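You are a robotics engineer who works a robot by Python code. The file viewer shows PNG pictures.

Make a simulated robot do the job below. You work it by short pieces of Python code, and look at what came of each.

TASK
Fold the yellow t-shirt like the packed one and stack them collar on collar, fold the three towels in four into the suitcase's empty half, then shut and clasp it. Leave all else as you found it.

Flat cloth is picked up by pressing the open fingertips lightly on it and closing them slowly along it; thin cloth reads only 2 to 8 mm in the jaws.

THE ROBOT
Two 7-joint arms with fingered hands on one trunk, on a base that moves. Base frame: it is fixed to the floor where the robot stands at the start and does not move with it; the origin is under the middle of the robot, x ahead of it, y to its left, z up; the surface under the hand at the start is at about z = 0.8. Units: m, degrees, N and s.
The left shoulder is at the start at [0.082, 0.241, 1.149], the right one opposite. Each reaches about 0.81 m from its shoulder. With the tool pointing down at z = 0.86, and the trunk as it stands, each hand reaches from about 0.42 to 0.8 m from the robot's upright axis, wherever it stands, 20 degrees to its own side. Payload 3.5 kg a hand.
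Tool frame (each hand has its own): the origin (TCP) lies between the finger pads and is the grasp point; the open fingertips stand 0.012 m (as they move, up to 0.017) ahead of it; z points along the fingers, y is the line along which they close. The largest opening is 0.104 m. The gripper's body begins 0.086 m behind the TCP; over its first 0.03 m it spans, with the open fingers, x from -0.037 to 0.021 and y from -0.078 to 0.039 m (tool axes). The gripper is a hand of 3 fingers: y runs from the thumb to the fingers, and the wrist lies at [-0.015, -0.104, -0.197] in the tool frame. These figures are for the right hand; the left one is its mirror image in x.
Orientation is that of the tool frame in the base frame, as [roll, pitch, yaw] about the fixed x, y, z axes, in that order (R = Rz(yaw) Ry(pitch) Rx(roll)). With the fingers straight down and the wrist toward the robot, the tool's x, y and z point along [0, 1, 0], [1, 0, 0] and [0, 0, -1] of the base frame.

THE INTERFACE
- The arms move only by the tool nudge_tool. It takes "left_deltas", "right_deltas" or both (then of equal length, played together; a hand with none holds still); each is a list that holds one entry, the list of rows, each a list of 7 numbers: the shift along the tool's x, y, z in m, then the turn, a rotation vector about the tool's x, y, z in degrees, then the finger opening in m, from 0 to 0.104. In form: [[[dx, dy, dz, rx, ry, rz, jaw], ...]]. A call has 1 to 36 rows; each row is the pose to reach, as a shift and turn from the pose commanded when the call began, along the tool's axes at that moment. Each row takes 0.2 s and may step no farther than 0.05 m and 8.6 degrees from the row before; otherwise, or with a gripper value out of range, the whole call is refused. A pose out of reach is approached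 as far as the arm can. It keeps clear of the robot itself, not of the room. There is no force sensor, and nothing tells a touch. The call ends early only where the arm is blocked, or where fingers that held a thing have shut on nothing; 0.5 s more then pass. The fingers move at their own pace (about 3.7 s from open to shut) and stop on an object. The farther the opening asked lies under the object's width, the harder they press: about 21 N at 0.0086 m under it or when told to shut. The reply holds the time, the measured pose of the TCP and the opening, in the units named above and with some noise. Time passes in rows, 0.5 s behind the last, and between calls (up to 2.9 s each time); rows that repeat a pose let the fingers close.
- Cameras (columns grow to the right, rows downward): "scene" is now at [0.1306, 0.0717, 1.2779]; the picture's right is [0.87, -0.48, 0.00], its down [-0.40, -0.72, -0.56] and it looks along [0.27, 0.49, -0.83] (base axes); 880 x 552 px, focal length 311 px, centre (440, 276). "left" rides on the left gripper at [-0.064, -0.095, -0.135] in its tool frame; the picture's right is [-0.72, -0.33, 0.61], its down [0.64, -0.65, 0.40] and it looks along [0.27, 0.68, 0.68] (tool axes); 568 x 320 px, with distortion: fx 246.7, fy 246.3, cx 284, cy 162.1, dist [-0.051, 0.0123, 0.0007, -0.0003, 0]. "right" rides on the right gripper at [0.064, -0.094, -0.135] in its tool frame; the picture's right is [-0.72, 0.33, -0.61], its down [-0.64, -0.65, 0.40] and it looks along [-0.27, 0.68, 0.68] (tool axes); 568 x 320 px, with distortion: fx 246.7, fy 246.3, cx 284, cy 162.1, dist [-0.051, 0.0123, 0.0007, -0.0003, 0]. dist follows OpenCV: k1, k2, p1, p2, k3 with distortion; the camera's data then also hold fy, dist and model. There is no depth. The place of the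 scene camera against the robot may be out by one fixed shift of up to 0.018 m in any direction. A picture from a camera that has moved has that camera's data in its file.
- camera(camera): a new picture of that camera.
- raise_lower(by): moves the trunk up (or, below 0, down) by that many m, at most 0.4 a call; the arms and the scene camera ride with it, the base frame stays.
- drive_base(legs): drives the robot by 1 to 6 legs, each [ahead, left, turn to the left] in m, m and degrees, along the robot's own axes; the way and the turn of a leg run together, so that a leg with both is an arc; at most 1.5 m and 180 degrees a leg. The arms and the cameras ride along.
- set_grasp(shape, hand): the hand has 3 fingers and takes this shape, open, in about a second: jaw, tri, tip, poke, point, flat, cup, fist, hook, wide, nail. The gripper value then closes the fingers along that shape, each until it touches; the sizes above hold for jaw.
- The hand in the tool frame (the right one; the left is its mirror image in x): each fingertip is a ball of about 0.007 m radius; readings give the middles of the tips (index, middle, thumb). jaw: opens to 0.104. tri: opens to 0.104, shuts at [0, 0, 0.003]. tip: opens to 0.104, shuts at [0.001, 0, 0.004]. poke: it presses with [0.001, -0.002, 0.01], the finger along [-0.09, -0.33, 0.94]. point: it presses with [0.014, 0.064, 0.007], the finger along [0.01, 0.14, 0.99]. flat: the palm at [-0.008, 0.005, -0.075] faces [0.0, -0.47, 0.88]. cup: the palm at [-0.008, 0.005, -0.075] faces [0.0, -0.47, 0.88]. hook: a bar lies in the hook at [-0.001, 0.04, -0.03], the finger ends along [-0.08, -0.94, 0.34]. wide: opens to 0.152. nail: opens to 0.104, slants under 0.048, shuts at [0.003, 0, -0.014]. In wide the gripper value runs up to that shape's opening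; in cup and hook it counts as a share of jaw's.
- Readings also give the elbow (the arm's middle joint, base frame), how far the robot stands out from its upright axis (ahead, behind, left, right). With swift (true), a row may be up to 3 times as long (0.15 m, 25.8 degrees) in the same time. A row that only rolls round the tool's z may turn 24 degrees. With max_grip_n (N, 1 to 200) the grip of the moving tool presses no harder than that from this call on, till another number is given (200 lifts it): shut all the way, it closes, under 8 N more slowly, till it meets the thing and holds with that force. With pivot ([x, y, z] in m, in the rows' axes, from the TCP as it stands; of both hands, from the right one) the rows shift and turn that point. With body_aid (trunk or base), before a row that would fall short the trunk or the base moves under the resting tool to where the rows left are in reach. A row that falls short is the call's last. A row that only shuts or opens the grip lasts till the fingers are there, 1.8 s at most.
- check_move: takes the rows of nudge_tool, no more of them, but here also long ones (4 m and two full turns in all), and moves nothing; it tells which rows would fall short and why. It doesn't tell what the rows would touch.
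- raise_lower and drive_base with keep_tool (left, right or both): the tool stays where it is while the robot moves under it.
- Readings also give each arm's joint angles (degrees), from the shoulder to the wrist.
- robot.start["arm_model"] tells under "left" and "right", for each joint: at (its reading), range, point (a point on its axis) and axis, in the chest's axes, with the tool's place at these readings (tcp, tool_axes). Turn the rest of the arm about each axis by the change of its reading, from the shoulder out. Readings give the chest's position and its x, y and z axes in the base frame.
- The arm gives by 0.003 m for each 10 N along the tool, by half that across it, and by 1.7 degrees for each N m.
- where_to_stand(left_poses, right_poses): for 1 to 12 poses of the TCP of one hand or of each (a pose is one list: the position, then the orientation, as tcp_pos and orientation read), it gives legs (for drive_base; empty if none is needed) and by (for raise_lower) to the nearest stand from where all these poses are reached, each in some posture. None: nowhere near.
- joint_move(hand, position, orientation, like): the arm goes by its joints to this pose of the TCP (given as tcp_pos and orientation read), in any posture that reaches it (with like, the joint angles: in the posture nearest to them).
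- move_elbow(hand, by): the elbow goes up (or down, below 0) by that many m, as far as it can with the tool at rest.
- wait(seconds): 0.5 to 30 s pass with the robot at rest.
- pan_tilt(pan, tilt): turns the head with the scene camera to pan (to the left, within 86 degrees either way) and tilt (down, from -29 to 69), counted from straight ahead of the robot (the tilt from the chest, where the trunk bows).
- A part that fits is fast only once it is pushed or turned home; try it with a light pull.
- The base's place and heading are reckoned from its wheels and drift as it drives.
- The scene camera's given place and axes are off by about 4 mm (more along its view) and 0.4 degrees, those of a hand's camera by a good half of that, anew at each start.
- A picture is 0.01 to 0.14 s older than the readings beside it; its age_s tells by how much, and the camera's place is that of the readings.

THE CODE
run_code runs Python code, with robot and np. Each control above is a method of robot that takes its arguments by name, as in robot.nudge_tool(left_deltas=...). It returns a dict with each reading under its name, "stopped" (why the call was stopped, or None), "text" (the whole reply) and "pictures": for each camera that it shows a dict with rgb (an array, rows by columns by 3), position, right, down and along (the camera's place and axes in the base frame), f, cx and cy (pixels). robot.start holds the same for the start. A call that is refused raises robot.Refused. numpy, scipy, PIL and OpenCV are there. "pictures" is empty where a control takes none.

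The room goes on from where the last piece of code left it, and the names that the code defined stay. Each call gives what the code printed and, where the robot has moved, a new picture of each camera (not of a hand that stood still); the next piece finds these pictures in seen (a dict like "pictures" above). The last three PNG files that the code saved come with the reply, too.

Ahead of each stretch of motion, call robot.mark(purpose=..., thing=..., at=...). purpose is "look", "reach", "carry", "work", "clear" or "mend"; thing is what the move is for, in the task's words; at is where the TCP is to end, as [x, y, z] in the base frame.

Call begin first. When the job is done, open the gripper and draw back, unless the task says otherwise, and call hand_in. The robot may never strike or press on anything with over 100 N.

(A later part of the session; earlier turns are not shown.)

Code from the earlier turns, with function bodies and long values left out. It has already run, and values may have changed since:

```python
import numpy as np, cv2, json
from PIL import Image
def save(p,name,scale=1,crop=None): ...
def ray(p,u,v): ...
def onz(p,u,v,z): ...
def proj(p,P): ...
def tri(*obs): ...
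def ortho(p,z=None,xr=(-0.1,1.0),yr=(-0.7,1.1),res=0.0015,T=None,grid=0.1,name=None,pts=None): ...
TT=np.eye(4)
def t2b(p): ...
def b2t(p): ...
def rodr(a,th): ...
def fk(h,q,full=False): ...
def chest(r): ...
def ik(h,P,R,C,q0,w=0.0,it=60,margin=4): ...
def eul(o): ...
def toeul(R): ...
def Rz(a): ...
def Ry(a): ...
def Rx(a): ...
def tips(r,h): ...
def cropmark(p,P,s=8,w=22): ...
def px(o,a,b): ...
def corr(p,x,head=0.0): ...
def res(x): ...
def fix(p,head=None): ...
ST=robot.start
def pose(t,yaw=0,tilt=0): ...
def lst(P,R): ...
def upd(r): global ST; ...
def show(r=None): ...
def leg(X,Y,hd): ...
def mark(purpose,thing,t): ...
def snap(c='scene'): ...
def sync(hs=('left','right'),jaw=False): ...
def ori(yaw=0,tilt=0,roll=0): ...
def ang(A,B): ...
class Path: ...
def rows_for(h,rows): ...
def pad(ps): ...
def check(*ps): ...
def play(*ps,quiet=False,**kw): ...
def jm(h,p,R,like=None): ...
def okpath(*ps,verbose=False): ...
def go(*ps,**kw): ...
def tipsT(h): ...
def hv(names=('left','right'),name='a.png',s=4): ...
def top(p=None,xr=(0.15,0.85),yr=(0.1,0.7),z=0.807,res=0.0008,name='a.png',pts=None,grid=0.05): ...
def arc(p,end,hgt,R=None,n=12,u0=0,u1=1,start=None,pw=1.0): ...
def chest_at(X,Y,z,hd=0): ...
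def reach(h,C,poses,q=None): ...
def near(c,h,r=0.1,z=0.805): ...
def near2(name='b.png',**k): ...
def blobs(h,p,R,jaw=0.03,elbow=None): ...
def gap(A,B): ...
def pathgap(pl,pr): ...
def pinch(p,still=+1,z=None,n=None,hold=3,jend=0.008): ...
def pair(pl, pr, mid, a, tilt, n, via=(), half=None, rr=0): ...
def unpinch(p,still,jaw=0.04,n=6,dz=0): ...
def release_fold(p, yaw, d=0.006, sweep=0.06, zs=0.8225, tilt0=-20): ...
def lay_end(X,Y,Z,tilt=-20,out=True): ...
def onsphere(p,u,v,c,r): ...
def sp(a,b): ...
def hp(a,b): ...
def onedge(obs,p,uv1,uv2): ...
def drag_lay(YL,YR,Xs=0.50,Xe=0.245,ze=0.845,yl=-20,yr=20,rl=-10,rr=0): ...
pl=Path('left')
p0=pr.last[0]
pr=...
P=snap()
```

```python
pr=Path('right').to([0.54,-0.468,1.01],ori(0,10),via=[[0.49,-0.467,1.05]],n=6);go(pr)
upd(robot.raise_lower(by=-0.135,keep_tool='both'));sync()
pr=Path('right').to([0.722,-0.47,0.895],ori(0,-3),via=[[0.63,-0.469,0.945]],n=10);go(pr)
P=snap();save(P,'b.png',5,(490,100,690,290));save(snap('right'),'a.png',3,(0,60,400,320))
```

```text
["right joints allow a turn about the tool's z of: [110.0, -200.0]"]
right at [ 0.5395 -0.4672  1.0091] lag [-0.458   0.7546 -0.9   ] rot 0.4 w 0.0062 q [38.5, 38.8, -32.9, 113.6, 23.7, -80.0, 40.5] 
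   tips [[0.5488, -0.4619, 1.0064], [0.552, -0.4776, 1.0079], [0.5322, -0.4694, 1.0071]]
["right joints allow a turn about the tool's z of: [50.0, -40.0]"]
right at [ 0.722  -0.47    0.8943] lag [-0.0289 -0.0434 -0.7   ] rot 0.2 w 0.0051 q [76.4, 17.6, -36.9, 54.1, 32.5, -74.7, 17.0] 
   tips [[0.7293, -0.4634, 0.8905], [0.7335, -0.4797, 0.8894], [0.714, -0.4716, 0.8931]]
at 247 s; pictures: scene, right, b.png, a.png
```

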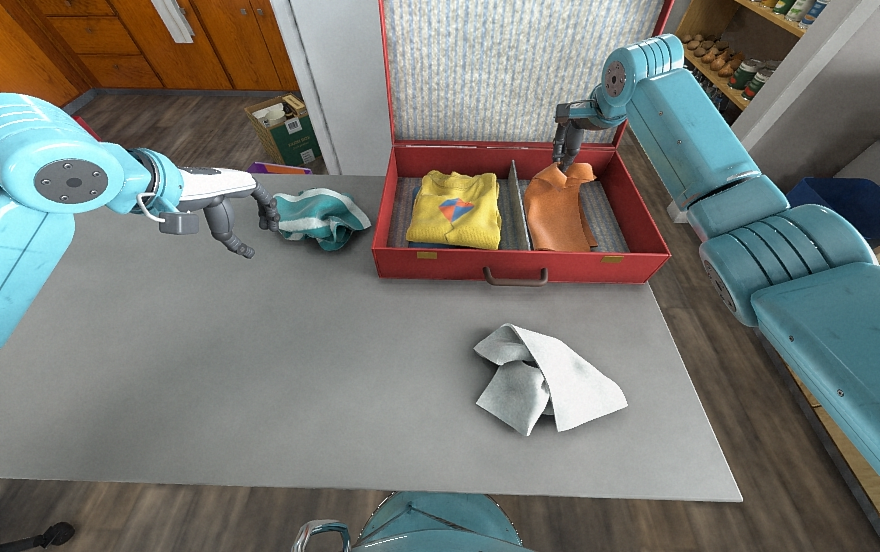

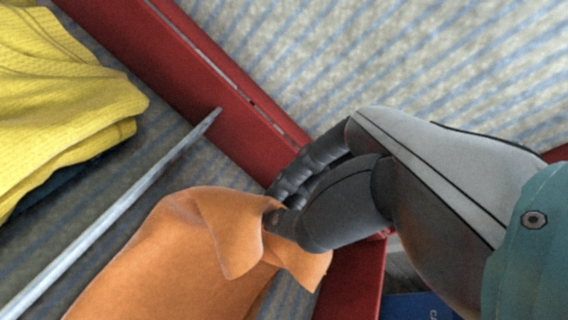

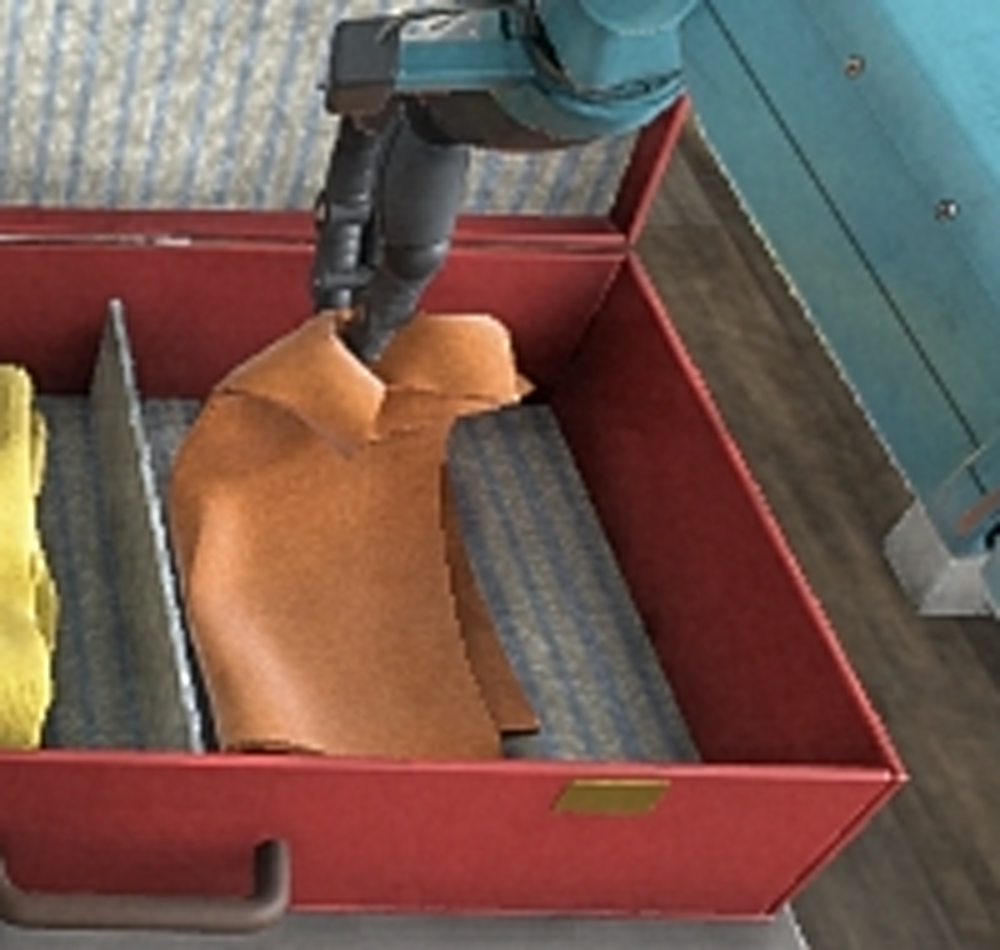

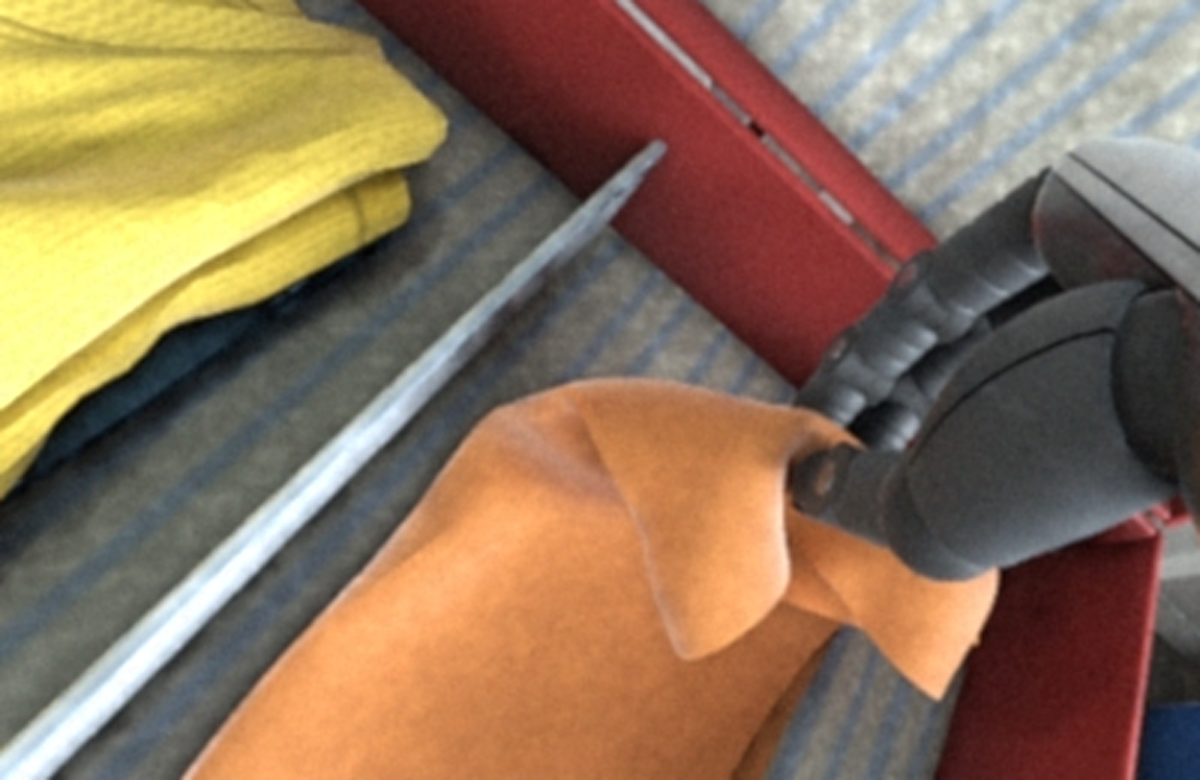

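```python
print(b2t(onz(P,597.5,246.3,0.812)),b2t(onz(P,535,249.5,0.82)),b2t(onz(P,590,251,0.815)))
mark('work','orange towel: second fold',[0.628,-0.462,0.848])
pr=Path('right').to([0.628,-0.463,0.85],ori(0,-8),via=[[0.67,-0.466,0.902],[0.625,-0.463,0.885]],n=10);go(pr)
P=snap();save(P,'b.png',5,(490,100,690,290));HR=snap('right');save(HR,'a.png',3,(60,60,400,320))
ortho(HR,z=0.82,xr=(0.50,0.80),yr=(-0.60,-0.33),res=0.0005,T=TT,grid=0.02,name='c.png');
```

```text
[ 0.578  -0.5338  0.812 ] [ 0.5629 -0.4082  0.82  ] [ 0.5636 -0.5141  0.815 ]
["right joints allow a turn about the tool's z of: [90.0, -80.0]"]
right at [ 0.6275 -0.4638  0.8497] lag [-0.5411 -0.7589 -0.3   ] rot 0.4 w 0.0053 q [60.7, 27.3, -36.8, 83.6, 33.5, -86.3, 28.3] 
   tips [[0.6344, -0.4572, 0.8453], [0.6385, -0.4735, 0.8439], [0.6194, -0.4653, 0.8492]]
at 249 s; pictures: scene, right, b.png, a.png, c.png
```

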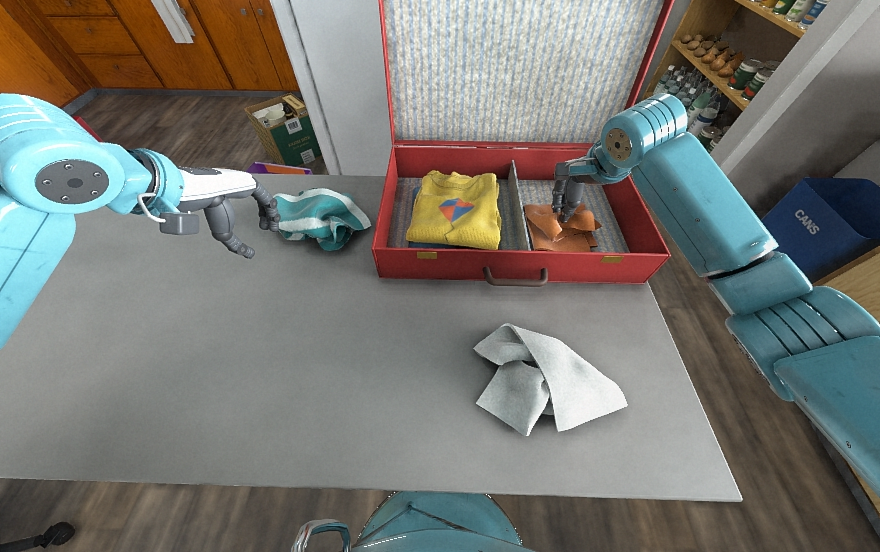

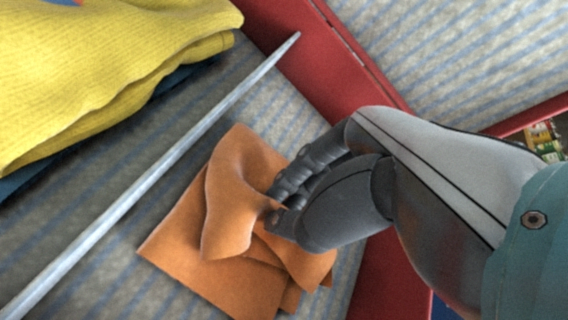

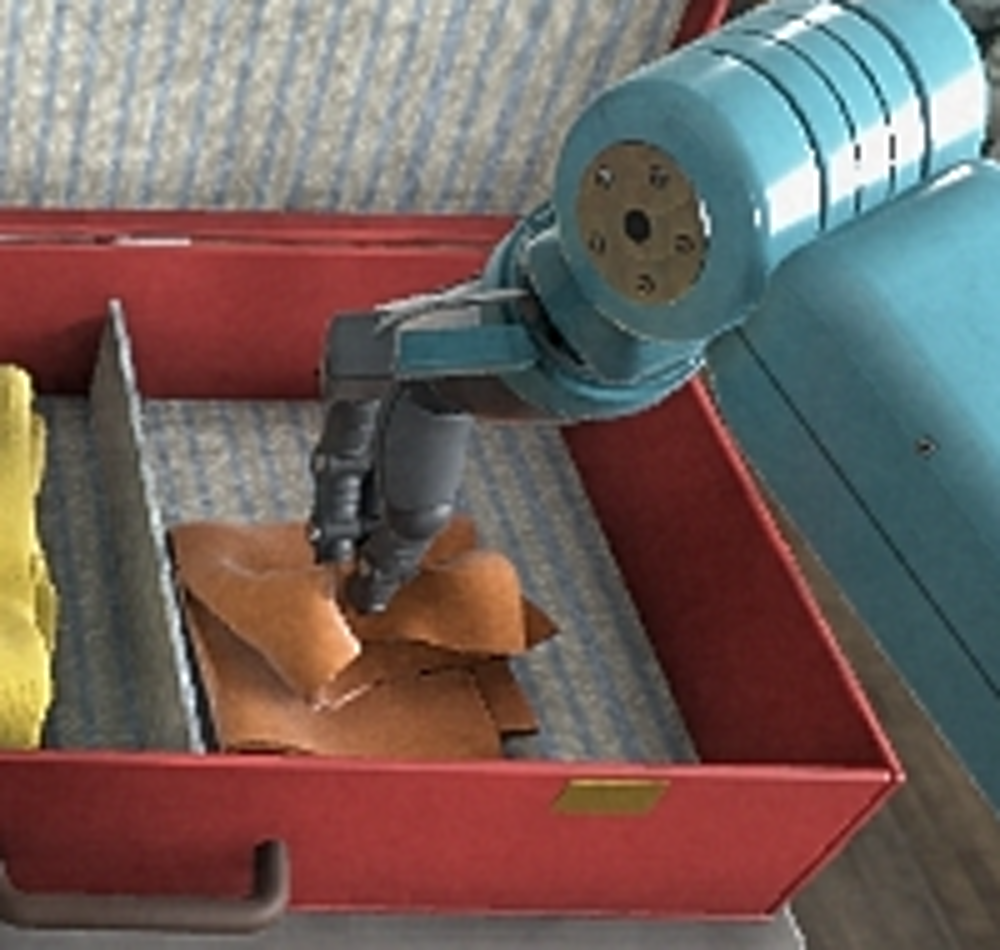

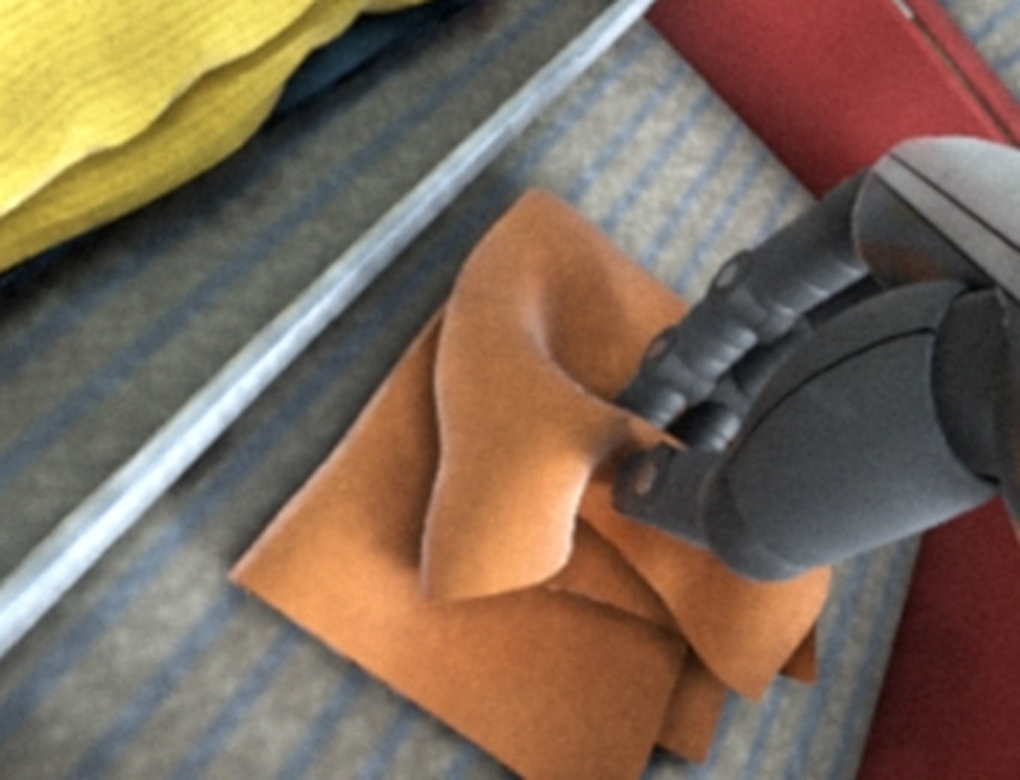

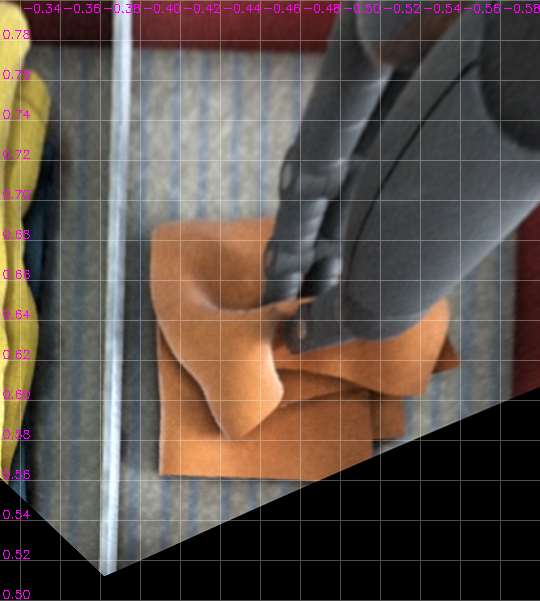

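```python
mark('clear','orange towel',[0.60,-0.54,0.97])
pr=Path('right').to([0.625,-0.459,0.841],ori(0,-2),n=2);unpinch(pr,1,0.05,n=7)
pr.to([0.61,-0.55,0.98],ori(25,0),via=[[0.604,-0.462,0.89]],n=8);go(pr)
P=snap();save(P,'b.png',6,(490,140,690,290));HR=snap('right');save(HR,'a.png',4,(40,80,300,300))
ortho(HR,z=0.82,xr=(0.50,0.80),yr=(-0.60,-0.33),res=0.0005,T=TT,grid=0.02,name='c.png');
```

```text
["right joints allow a turn about the tool's z of: [150.0, -70.0]"]
right at [ 0.6105 -0.5504  0.9801] lag [ 0.5249 -0.3585  0.1   ] rot 0.2 w 0.0496 q [67.1, 42.2, -24.6, 87.5, 60.6, -88.7, -4.4] 
   tips [[0.6367, -0.5317, 0.9765], [0.6442, -0.5471, 0.9758], [0.5807, -0.5637, 0.9763]]
at 253 s; pictures: scene, right, b.png, a.png, c.png
```

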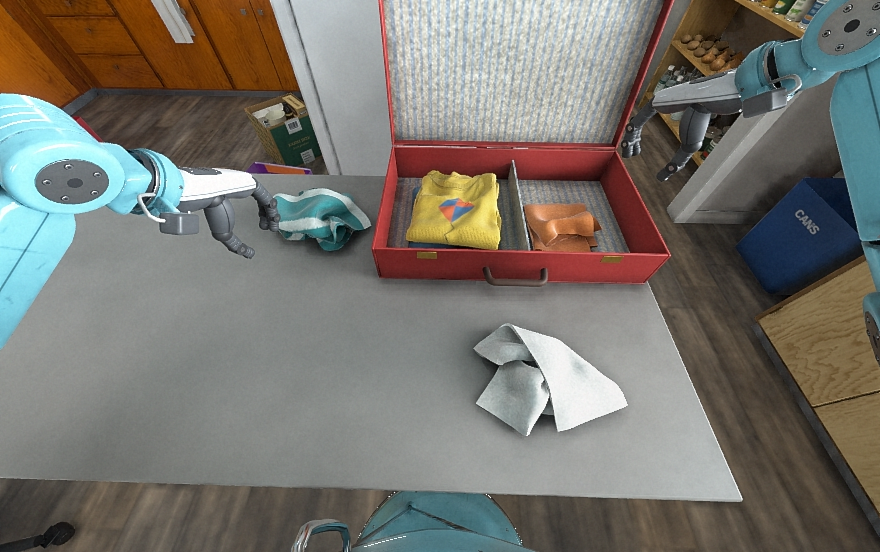

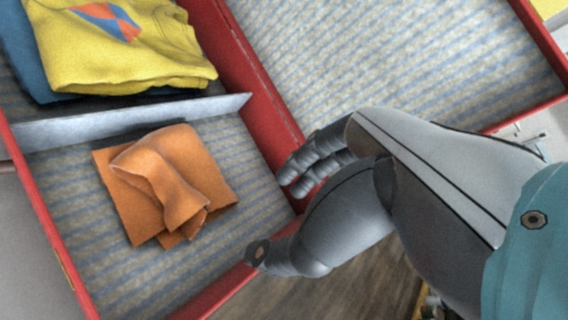

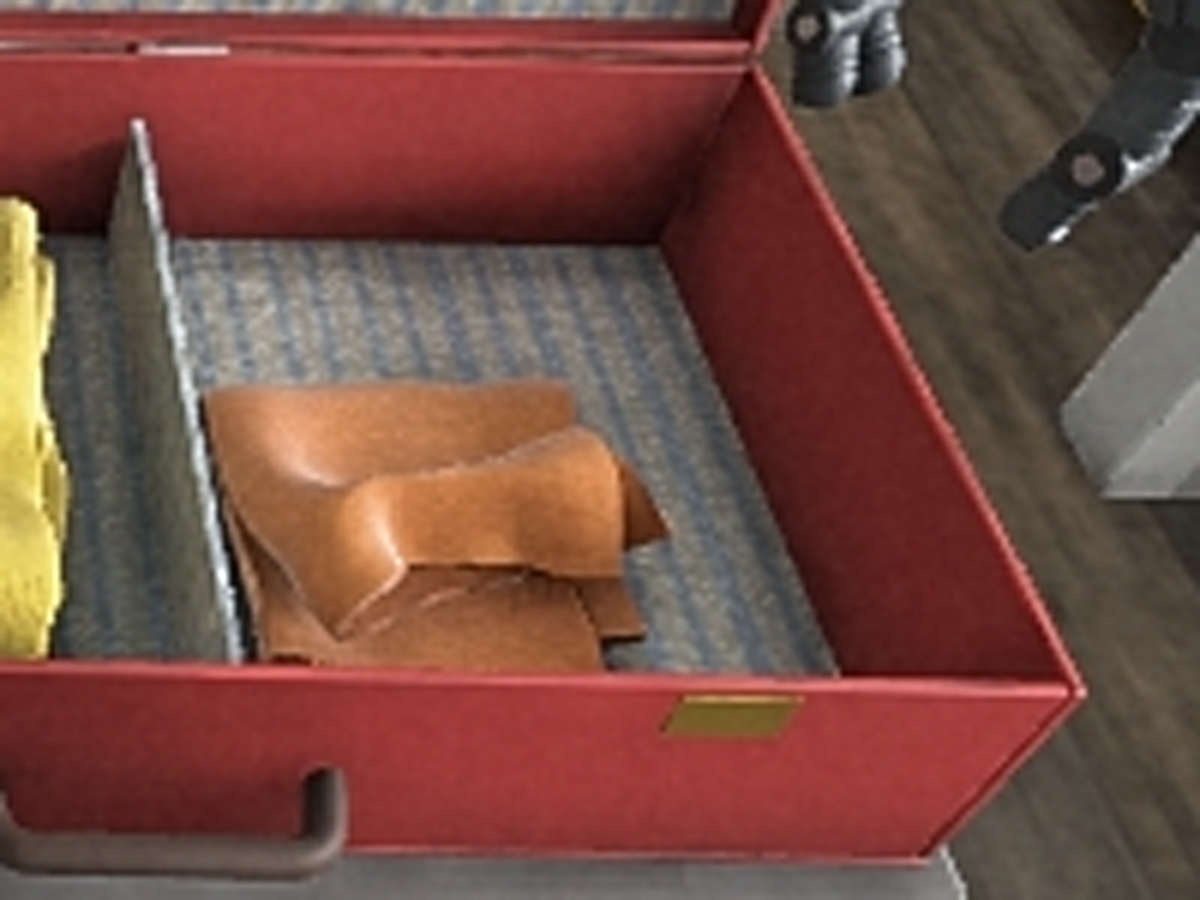

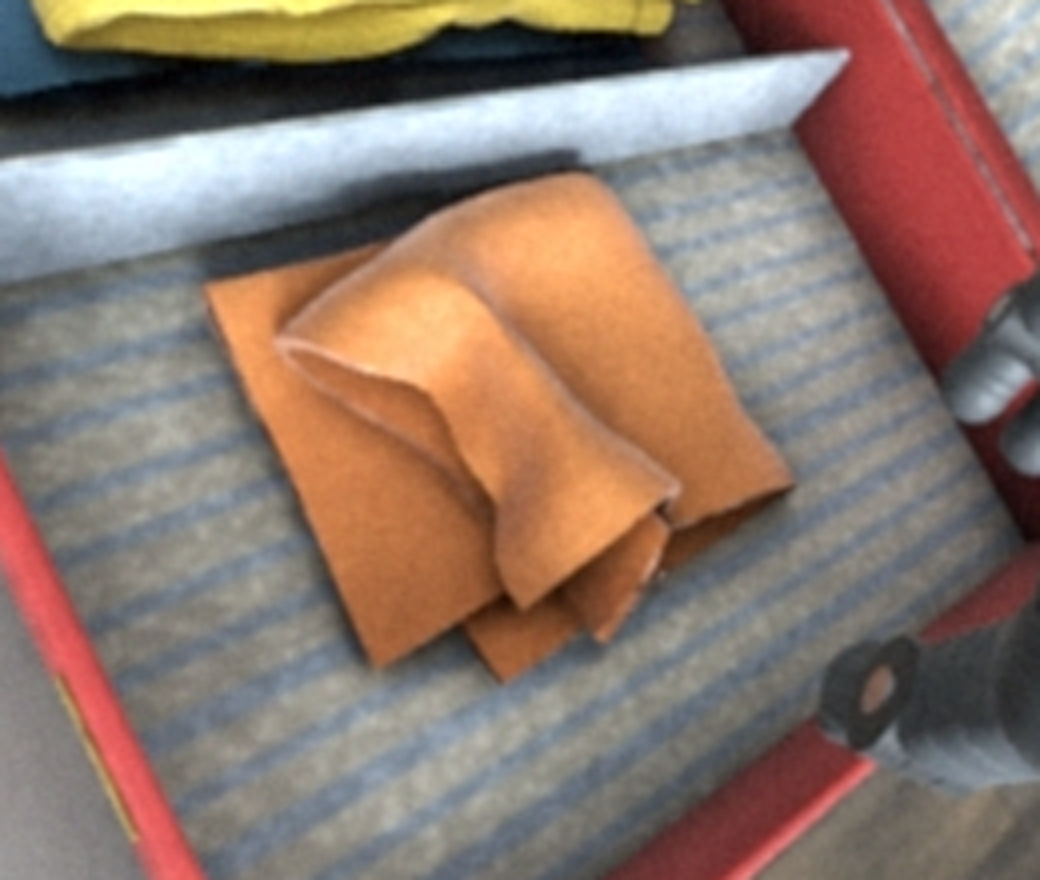

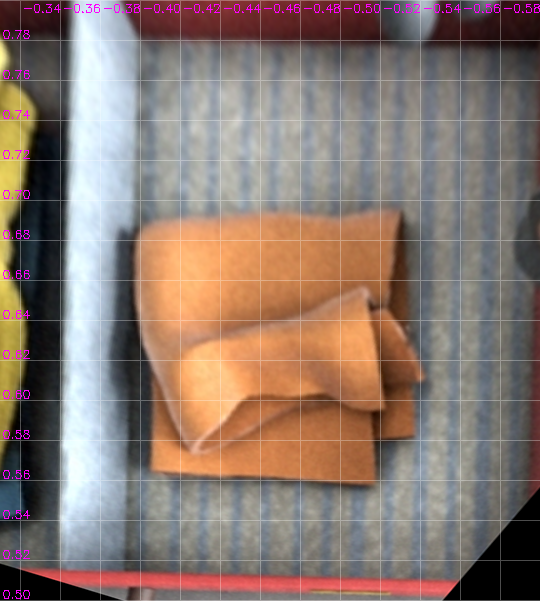

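```python
mark('work','orange towel: smooth the top half',[0.575,-0.485,0.842]);sync(['right'])
RS=ori(0,-20)
pr=Path('right').to([0.648,-0.487,0.842],RS,0.016,via=[[0.648,-0.495,0.89]],n=8).to([0.578,-0.483,0.842],n=7)
pr.to([0.60,-0.55,0.98],ori(25,0),0.035,via=[[0.58,-0.486,0.89]],n=8);go(pr)
P=snap();HR=snap('right');save(HR,'a.png',4,(40,80,300,300))
ortho(HR,z=0.82,xr=(0.50,0.80),yr=(-0.60,-0.33),res=0.0005,T=TT,grid=0.02,name='c.png');
```

```text
["right joints allow a turn about the tool's z of: [160.0, -80.0]"]
right at [ 0.5992 -0.5499  0.9799] lag [-0.7946  0.121  -0.1   ] rot 0.2 w 0.035 q [65.4, 43.7, -23.8, 91.1, 61.2, -89.2, -2.4] 
   tips [[0.6192, -0.5338, 0.9758], [0.6269, -0.549, 0.9764], [0.5761, -0.5608, 0.9768]]
at 259 s; pictures: scene, right, a.png, c.png
```

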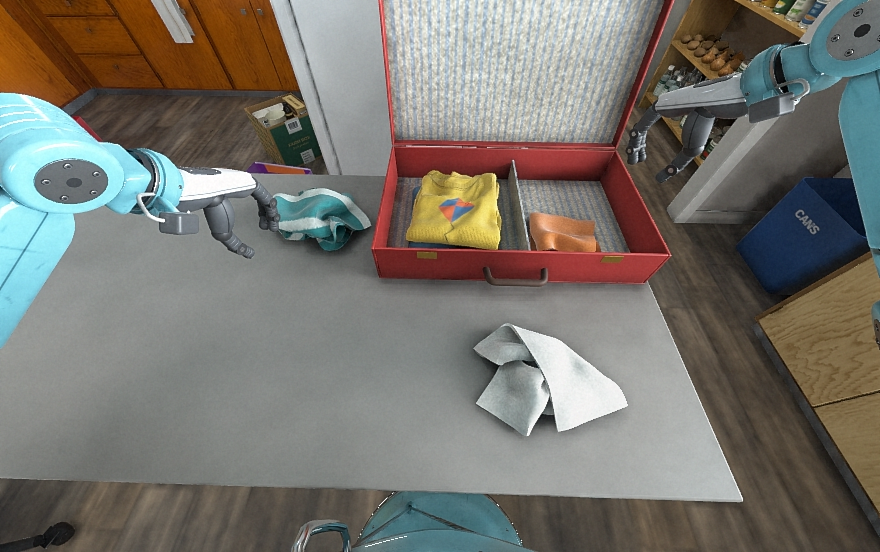

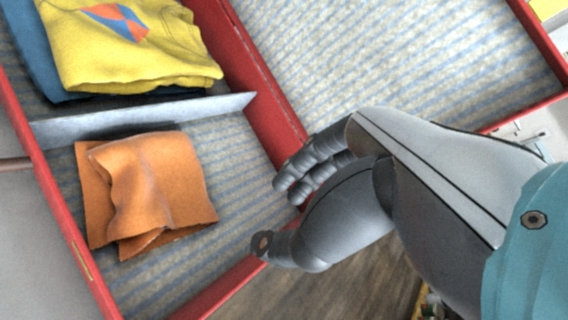

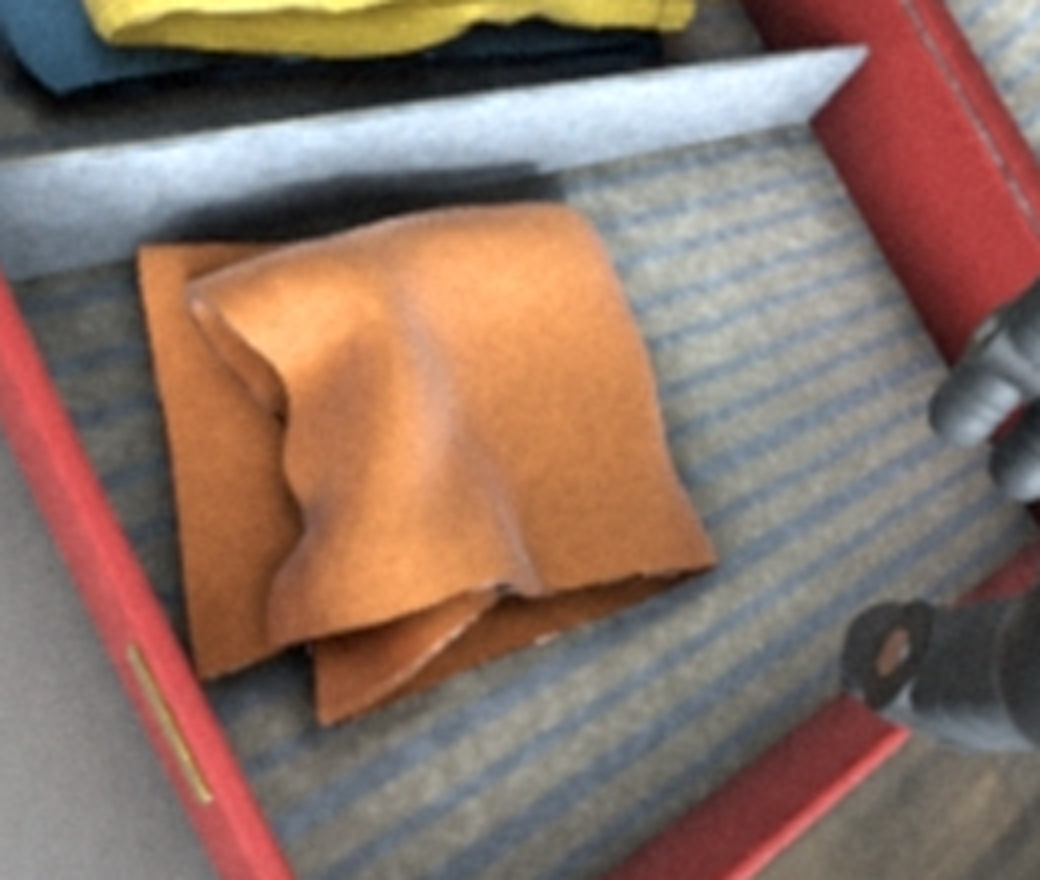

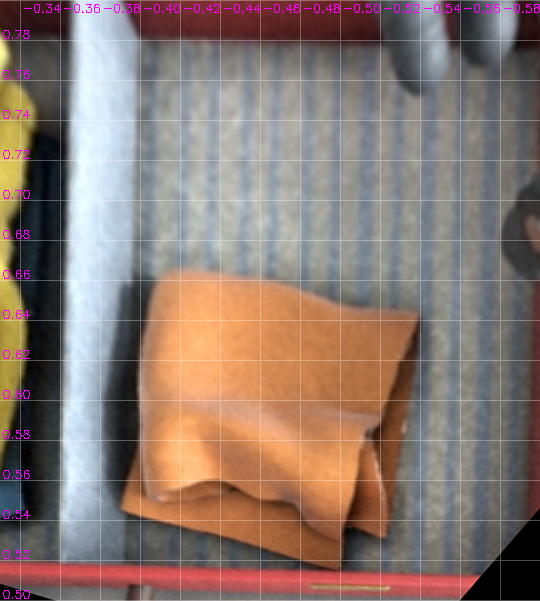

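```python
mark('carry','orange towel: to the back of the empty half',[0.712,-0.468,0.832]);sync(['right'])
pr=Path('right').to([0.592,-0.458,0.8315],ori(-10,0),0.034,via=[[0.596,-0.47,0.89]],n=9)
pr.to([0.640,-0.462,0.8315],ori(-5,0),0.052,n=4,ease=False).to([0.714,-0.470,0.8315],ori(2,0),n=5)
pr.to([0.62,-0.55,0.98],ori(25,0),0.04,via=[[0.712,-0.472,0.885]],n=8);go(pr)
P=snap();HR=snap('right');save(HR,'a.png',4,(40,60,300,300))
ortho(HR,z=0.82,xr=(0.50,0.82),yr=(-0.60,-0.33),res=0.0005,T=TT,grid=0.02,name='c.png');
```

```text
["right joints allow a turn about the tool's z of: [140.0, -60.0]"]
right at [ 0.6196 -0.5497  0.9796] lag [-0.3767  0.3268 -0.4   ] rot 0.2 w 0.0386 q [69.1, 41.4, -26.3, 84.7, 60.3, -88.0, -4.9] 
   tips [[0.6406, -0.5333, 0.9759], [0.6476, -0.549, 0.9758], [0.5946, -0.5616, 0.9768]]
at 264 s; pictures: scene, right, a.png, c.png
```

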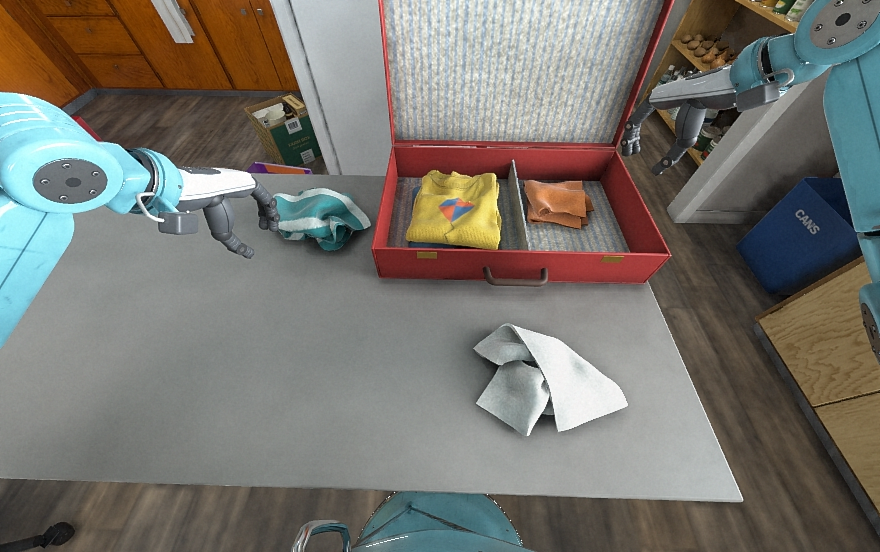

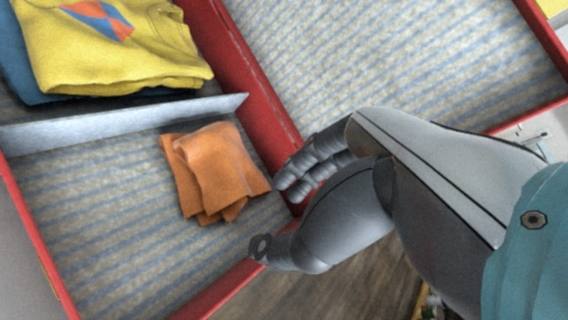

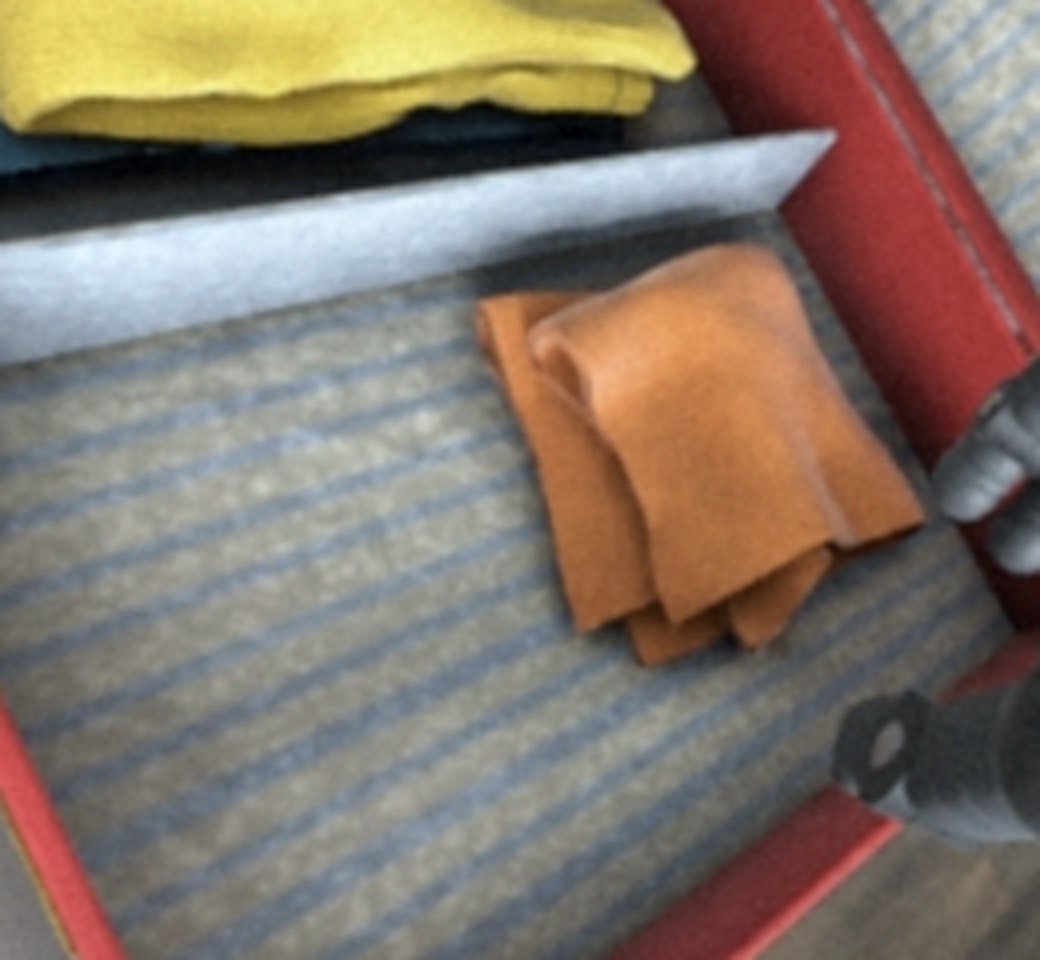

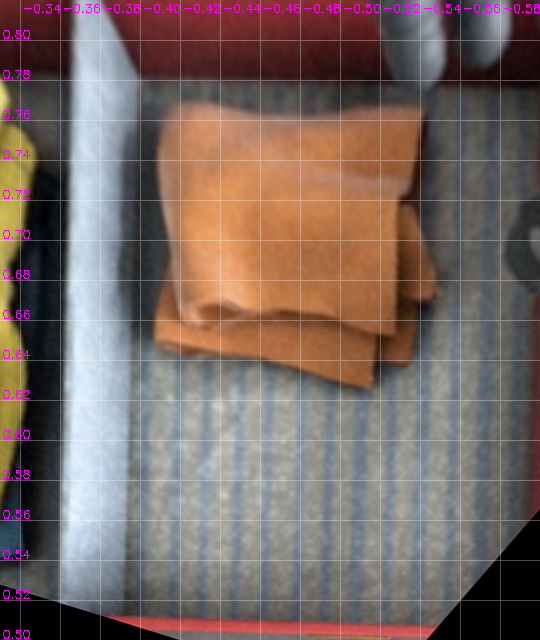

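```python
mark('work','orange towel: even its corners',[0.70,-0.53,0.83]);sync(['right'])
RS=ori(10,0)
pr=Path('right').to([0.716,-0.529,0.8305],RS,0.046,via=[[0.712,-0.531,0.89]],n=9).hold(1)
p0=pr.last[0]
for j in np.linspace(0.046,0.082,8)[1:]: pr.add(p0+[-(j-0.046)/2,0,0],RS,j)
pr.hold(1).to([0.62,-0.55,0.98],ori(25,0),0.05,via=[[0.697,-0.529,0.885]],n=8);go(pr)
P=snap();HR=snap('right');save(HR,'a.png',5,(120,90,300,260))
ortho(HR,z=0.825,xr=(0.58,0.82),yr=(-0.60,-0.36),res=0.0004,T=TT,grid=0.02,name='c.png');
```

```text
["right joints allow a turn about the tool's z of: [140.0, -60.0]"]
right at [ 0.6201 -0.5502  0.9795] lag [ 0.0575 -0.1845 -0.5   ] rot 0.3 w 0.0474 q [69.1, 41.7, -26.8, 84.6, 60.6, -87.5, -4.6] 
   tips [[0.646, -0.5317, 0.9758], [0.6525, -0.5473, 0.975], [0.5918, -0.5632, 0.9768]]
at 270 s; pictures: scene, right, a.png, c.png
```

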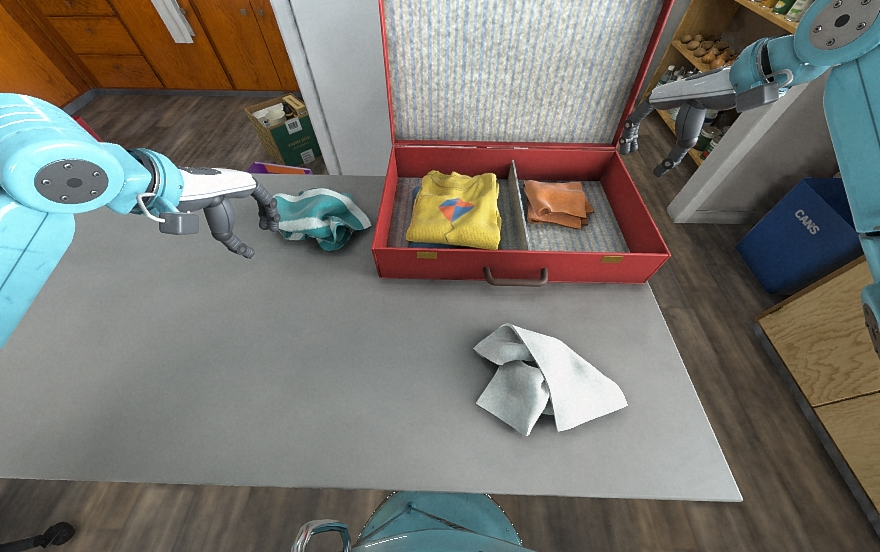

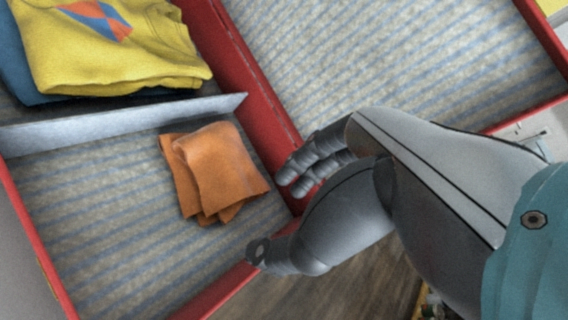

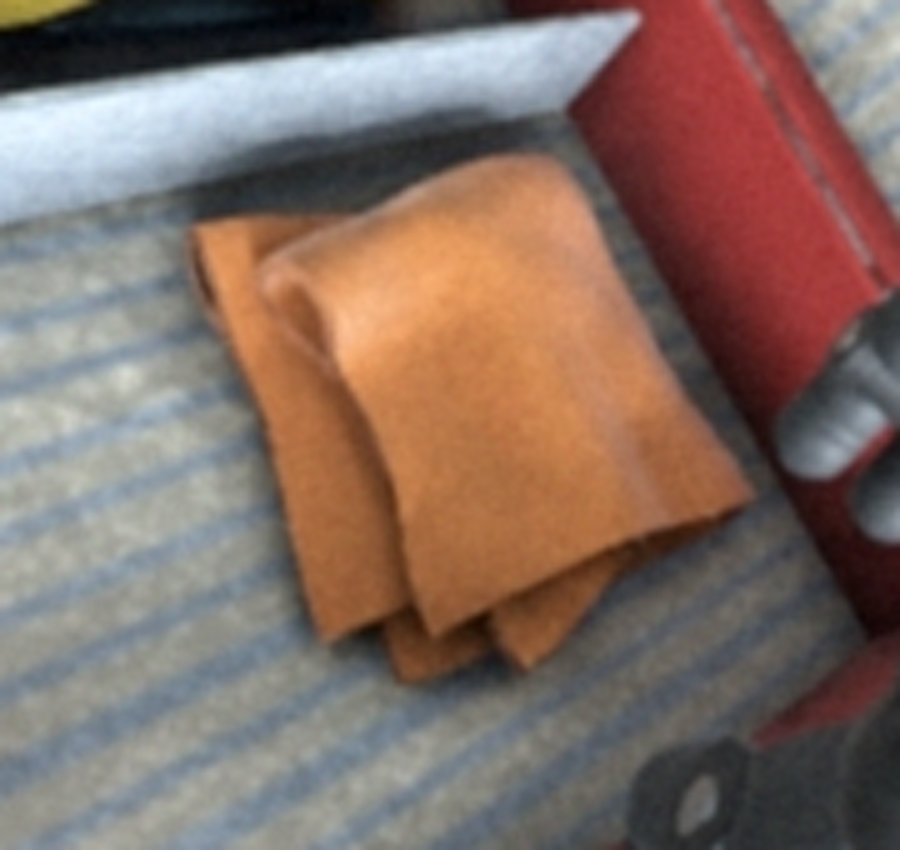

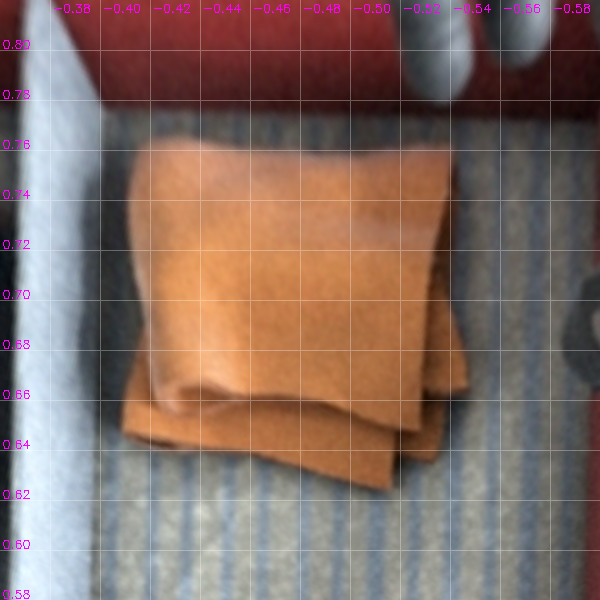

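```python
save(P,'a.png',12,(515,170,605,240))
def hp(a,b): return (HR,120+a/5-0.4,90+b/5-0.4)
for nm,uv,z in [('L1',(400,685),0.813),('L2',(327,642),0.816),('L3',(527,672),0.82),('L4',(435,637),0.825),('foldR',(753,497),0.82),('frontL',(193,226),0.82)]:
    print(nm,b2t(onz(*hp(*uv),z)))
```

```text
L1 [ 0.6403 -0.5338  0.813 ]
L2 [ 0.6288 -0.5159  0.816 ]
L3 [ 0.6677 -0.5479  0.82  ]
L4 [ 0.6486 -0.5281  0.825 ]
foldR [ 0.7648 -0.541   0.82  ]
frontL [ 0.6498 -0.4068  0.82  ]
at 270 s; pictures: a.png
```

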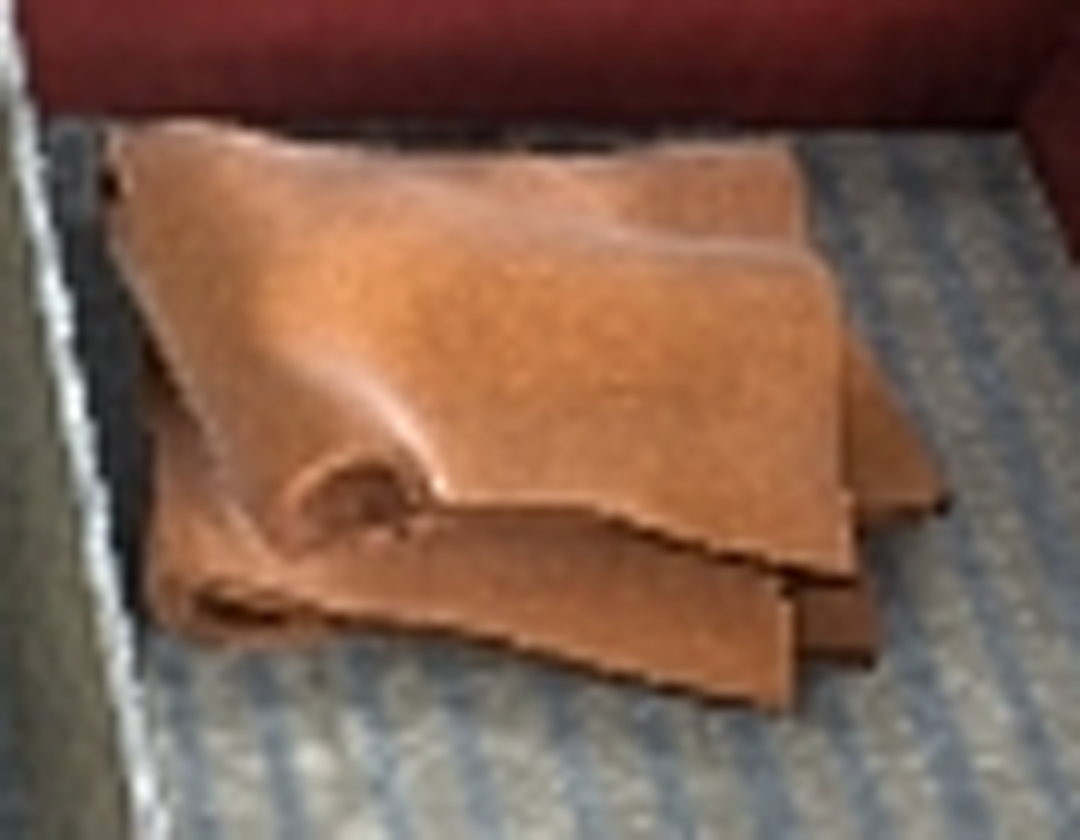

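```python
upd(robot.set_grasp(shape='tip',hand='right'));sync(['right'],jaw=True)
RS=ori(-24,0)
pr=Path('right').to([0.662,-0.538,0.862],RS,0.026,via=[[0.655,-0.538,0.91]],n=14);go(pr);print(ST['right_fingertips'])
HR=snap('right');Image.fromarray(near([0.68,-0.52],'right',r=0.07,z=0.817)).save('a.png')
```

```text
["right joints allow a turn about the tool's z of: [70.0, -90.0]"]
right at [ 0.6621 -0.5372  0.8615] lag [ 0.1058  0.7559 -0.5   ] rot 0.4 w 0.0317 q [60.9, 29.3, -34.5, 80.2, 20.8, -84.7, 45.4] 
   tips [[0.6815, -0.5442, 0.8576], [0.6545, -0.5444, 0.9102], [0.6478, -0.5294, 0.8598]]
[[0.0014, 0.0205, 0.0039], [-0.0093, -0.004, -0.0488], [0.0014, -0.0162, 0.0017]]
at 275 s; pictures: scene, right, a.png
```

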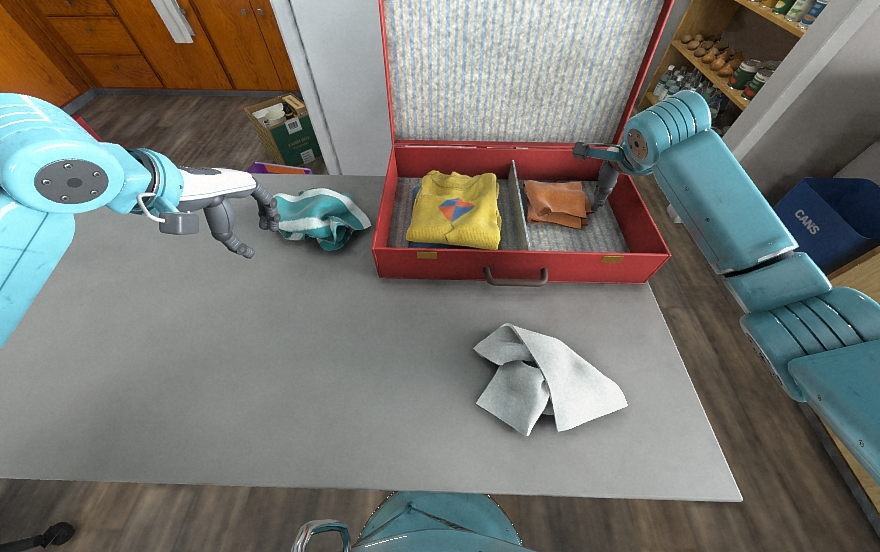

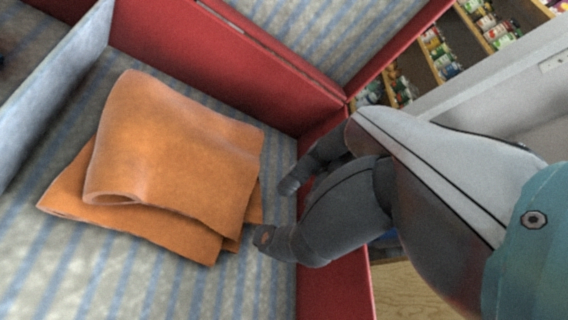

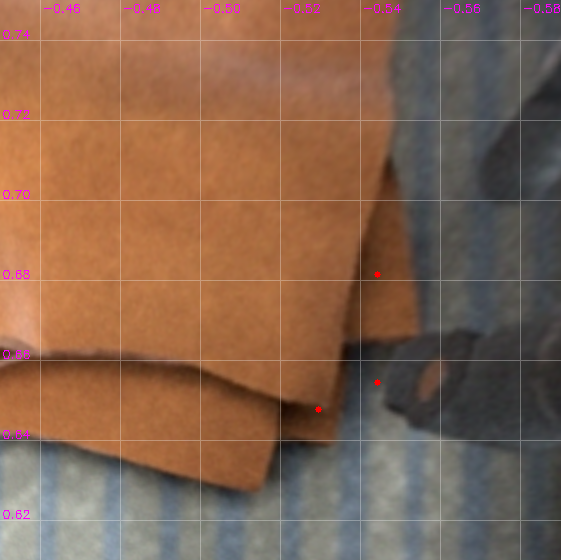

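```python
sync(['right'],jaw=True)
TH0=np.array([0.636,-0.513])
def tipspose(F,z):
    v=np.array(F)-TH0;d=np.linalg.norm(v);c=(np.array(F)+TH0)/2-0.002*v/d
    return [c[0],c[1],z],ori(np.degrees(np.arctan2(v[1],v[0])),3),d-0.012
p,R,j=tipspose([0.682,-0.546],0.8215)
pr=Path('right').to(p,R,j,via=[[p[0],p[1],0.845]],n=6).hold(1)
for u in np.linspace(0,1,6)[1:]:
    p,R,j=tipspose([0.682-0.026*u,-0.546+0.004*u],0.8215);pr.add(p,R,j)
pr.hold(2).by([0,0,0.05],n=4).to([0.60,-0.52,0.96],ori(0,0),n=9)
go(pr);P=snap();HR=snap('right');save(P,'a.png',12,(515,170,605,240))
ortho(HR,z=0.822,xr=(0.58,0.82),yr=(-0.60,-0.36),res=0.0004,T=TT,grid=0.02,name='c.png');
```

```text
["right joints allow a turn about the tool's z of: [130.0, -110.0]"]
right at [ 0.6005 -0.5201  0.9612] lag [ 0.4935 -0.0965  1.2   ] rot 0.4 w 0.0245 q [62.1, 37.6, -26.5, 100.6, 39.7, -95.7, 27.1] 
   tips [[0.6188, -0.5204, 0.9578], [0.5963, -0.5283, 1.0078], [0.5816, -0.5203, 0.9592]]
at 281 s; pictures: scene, right, a.png, c.png
```

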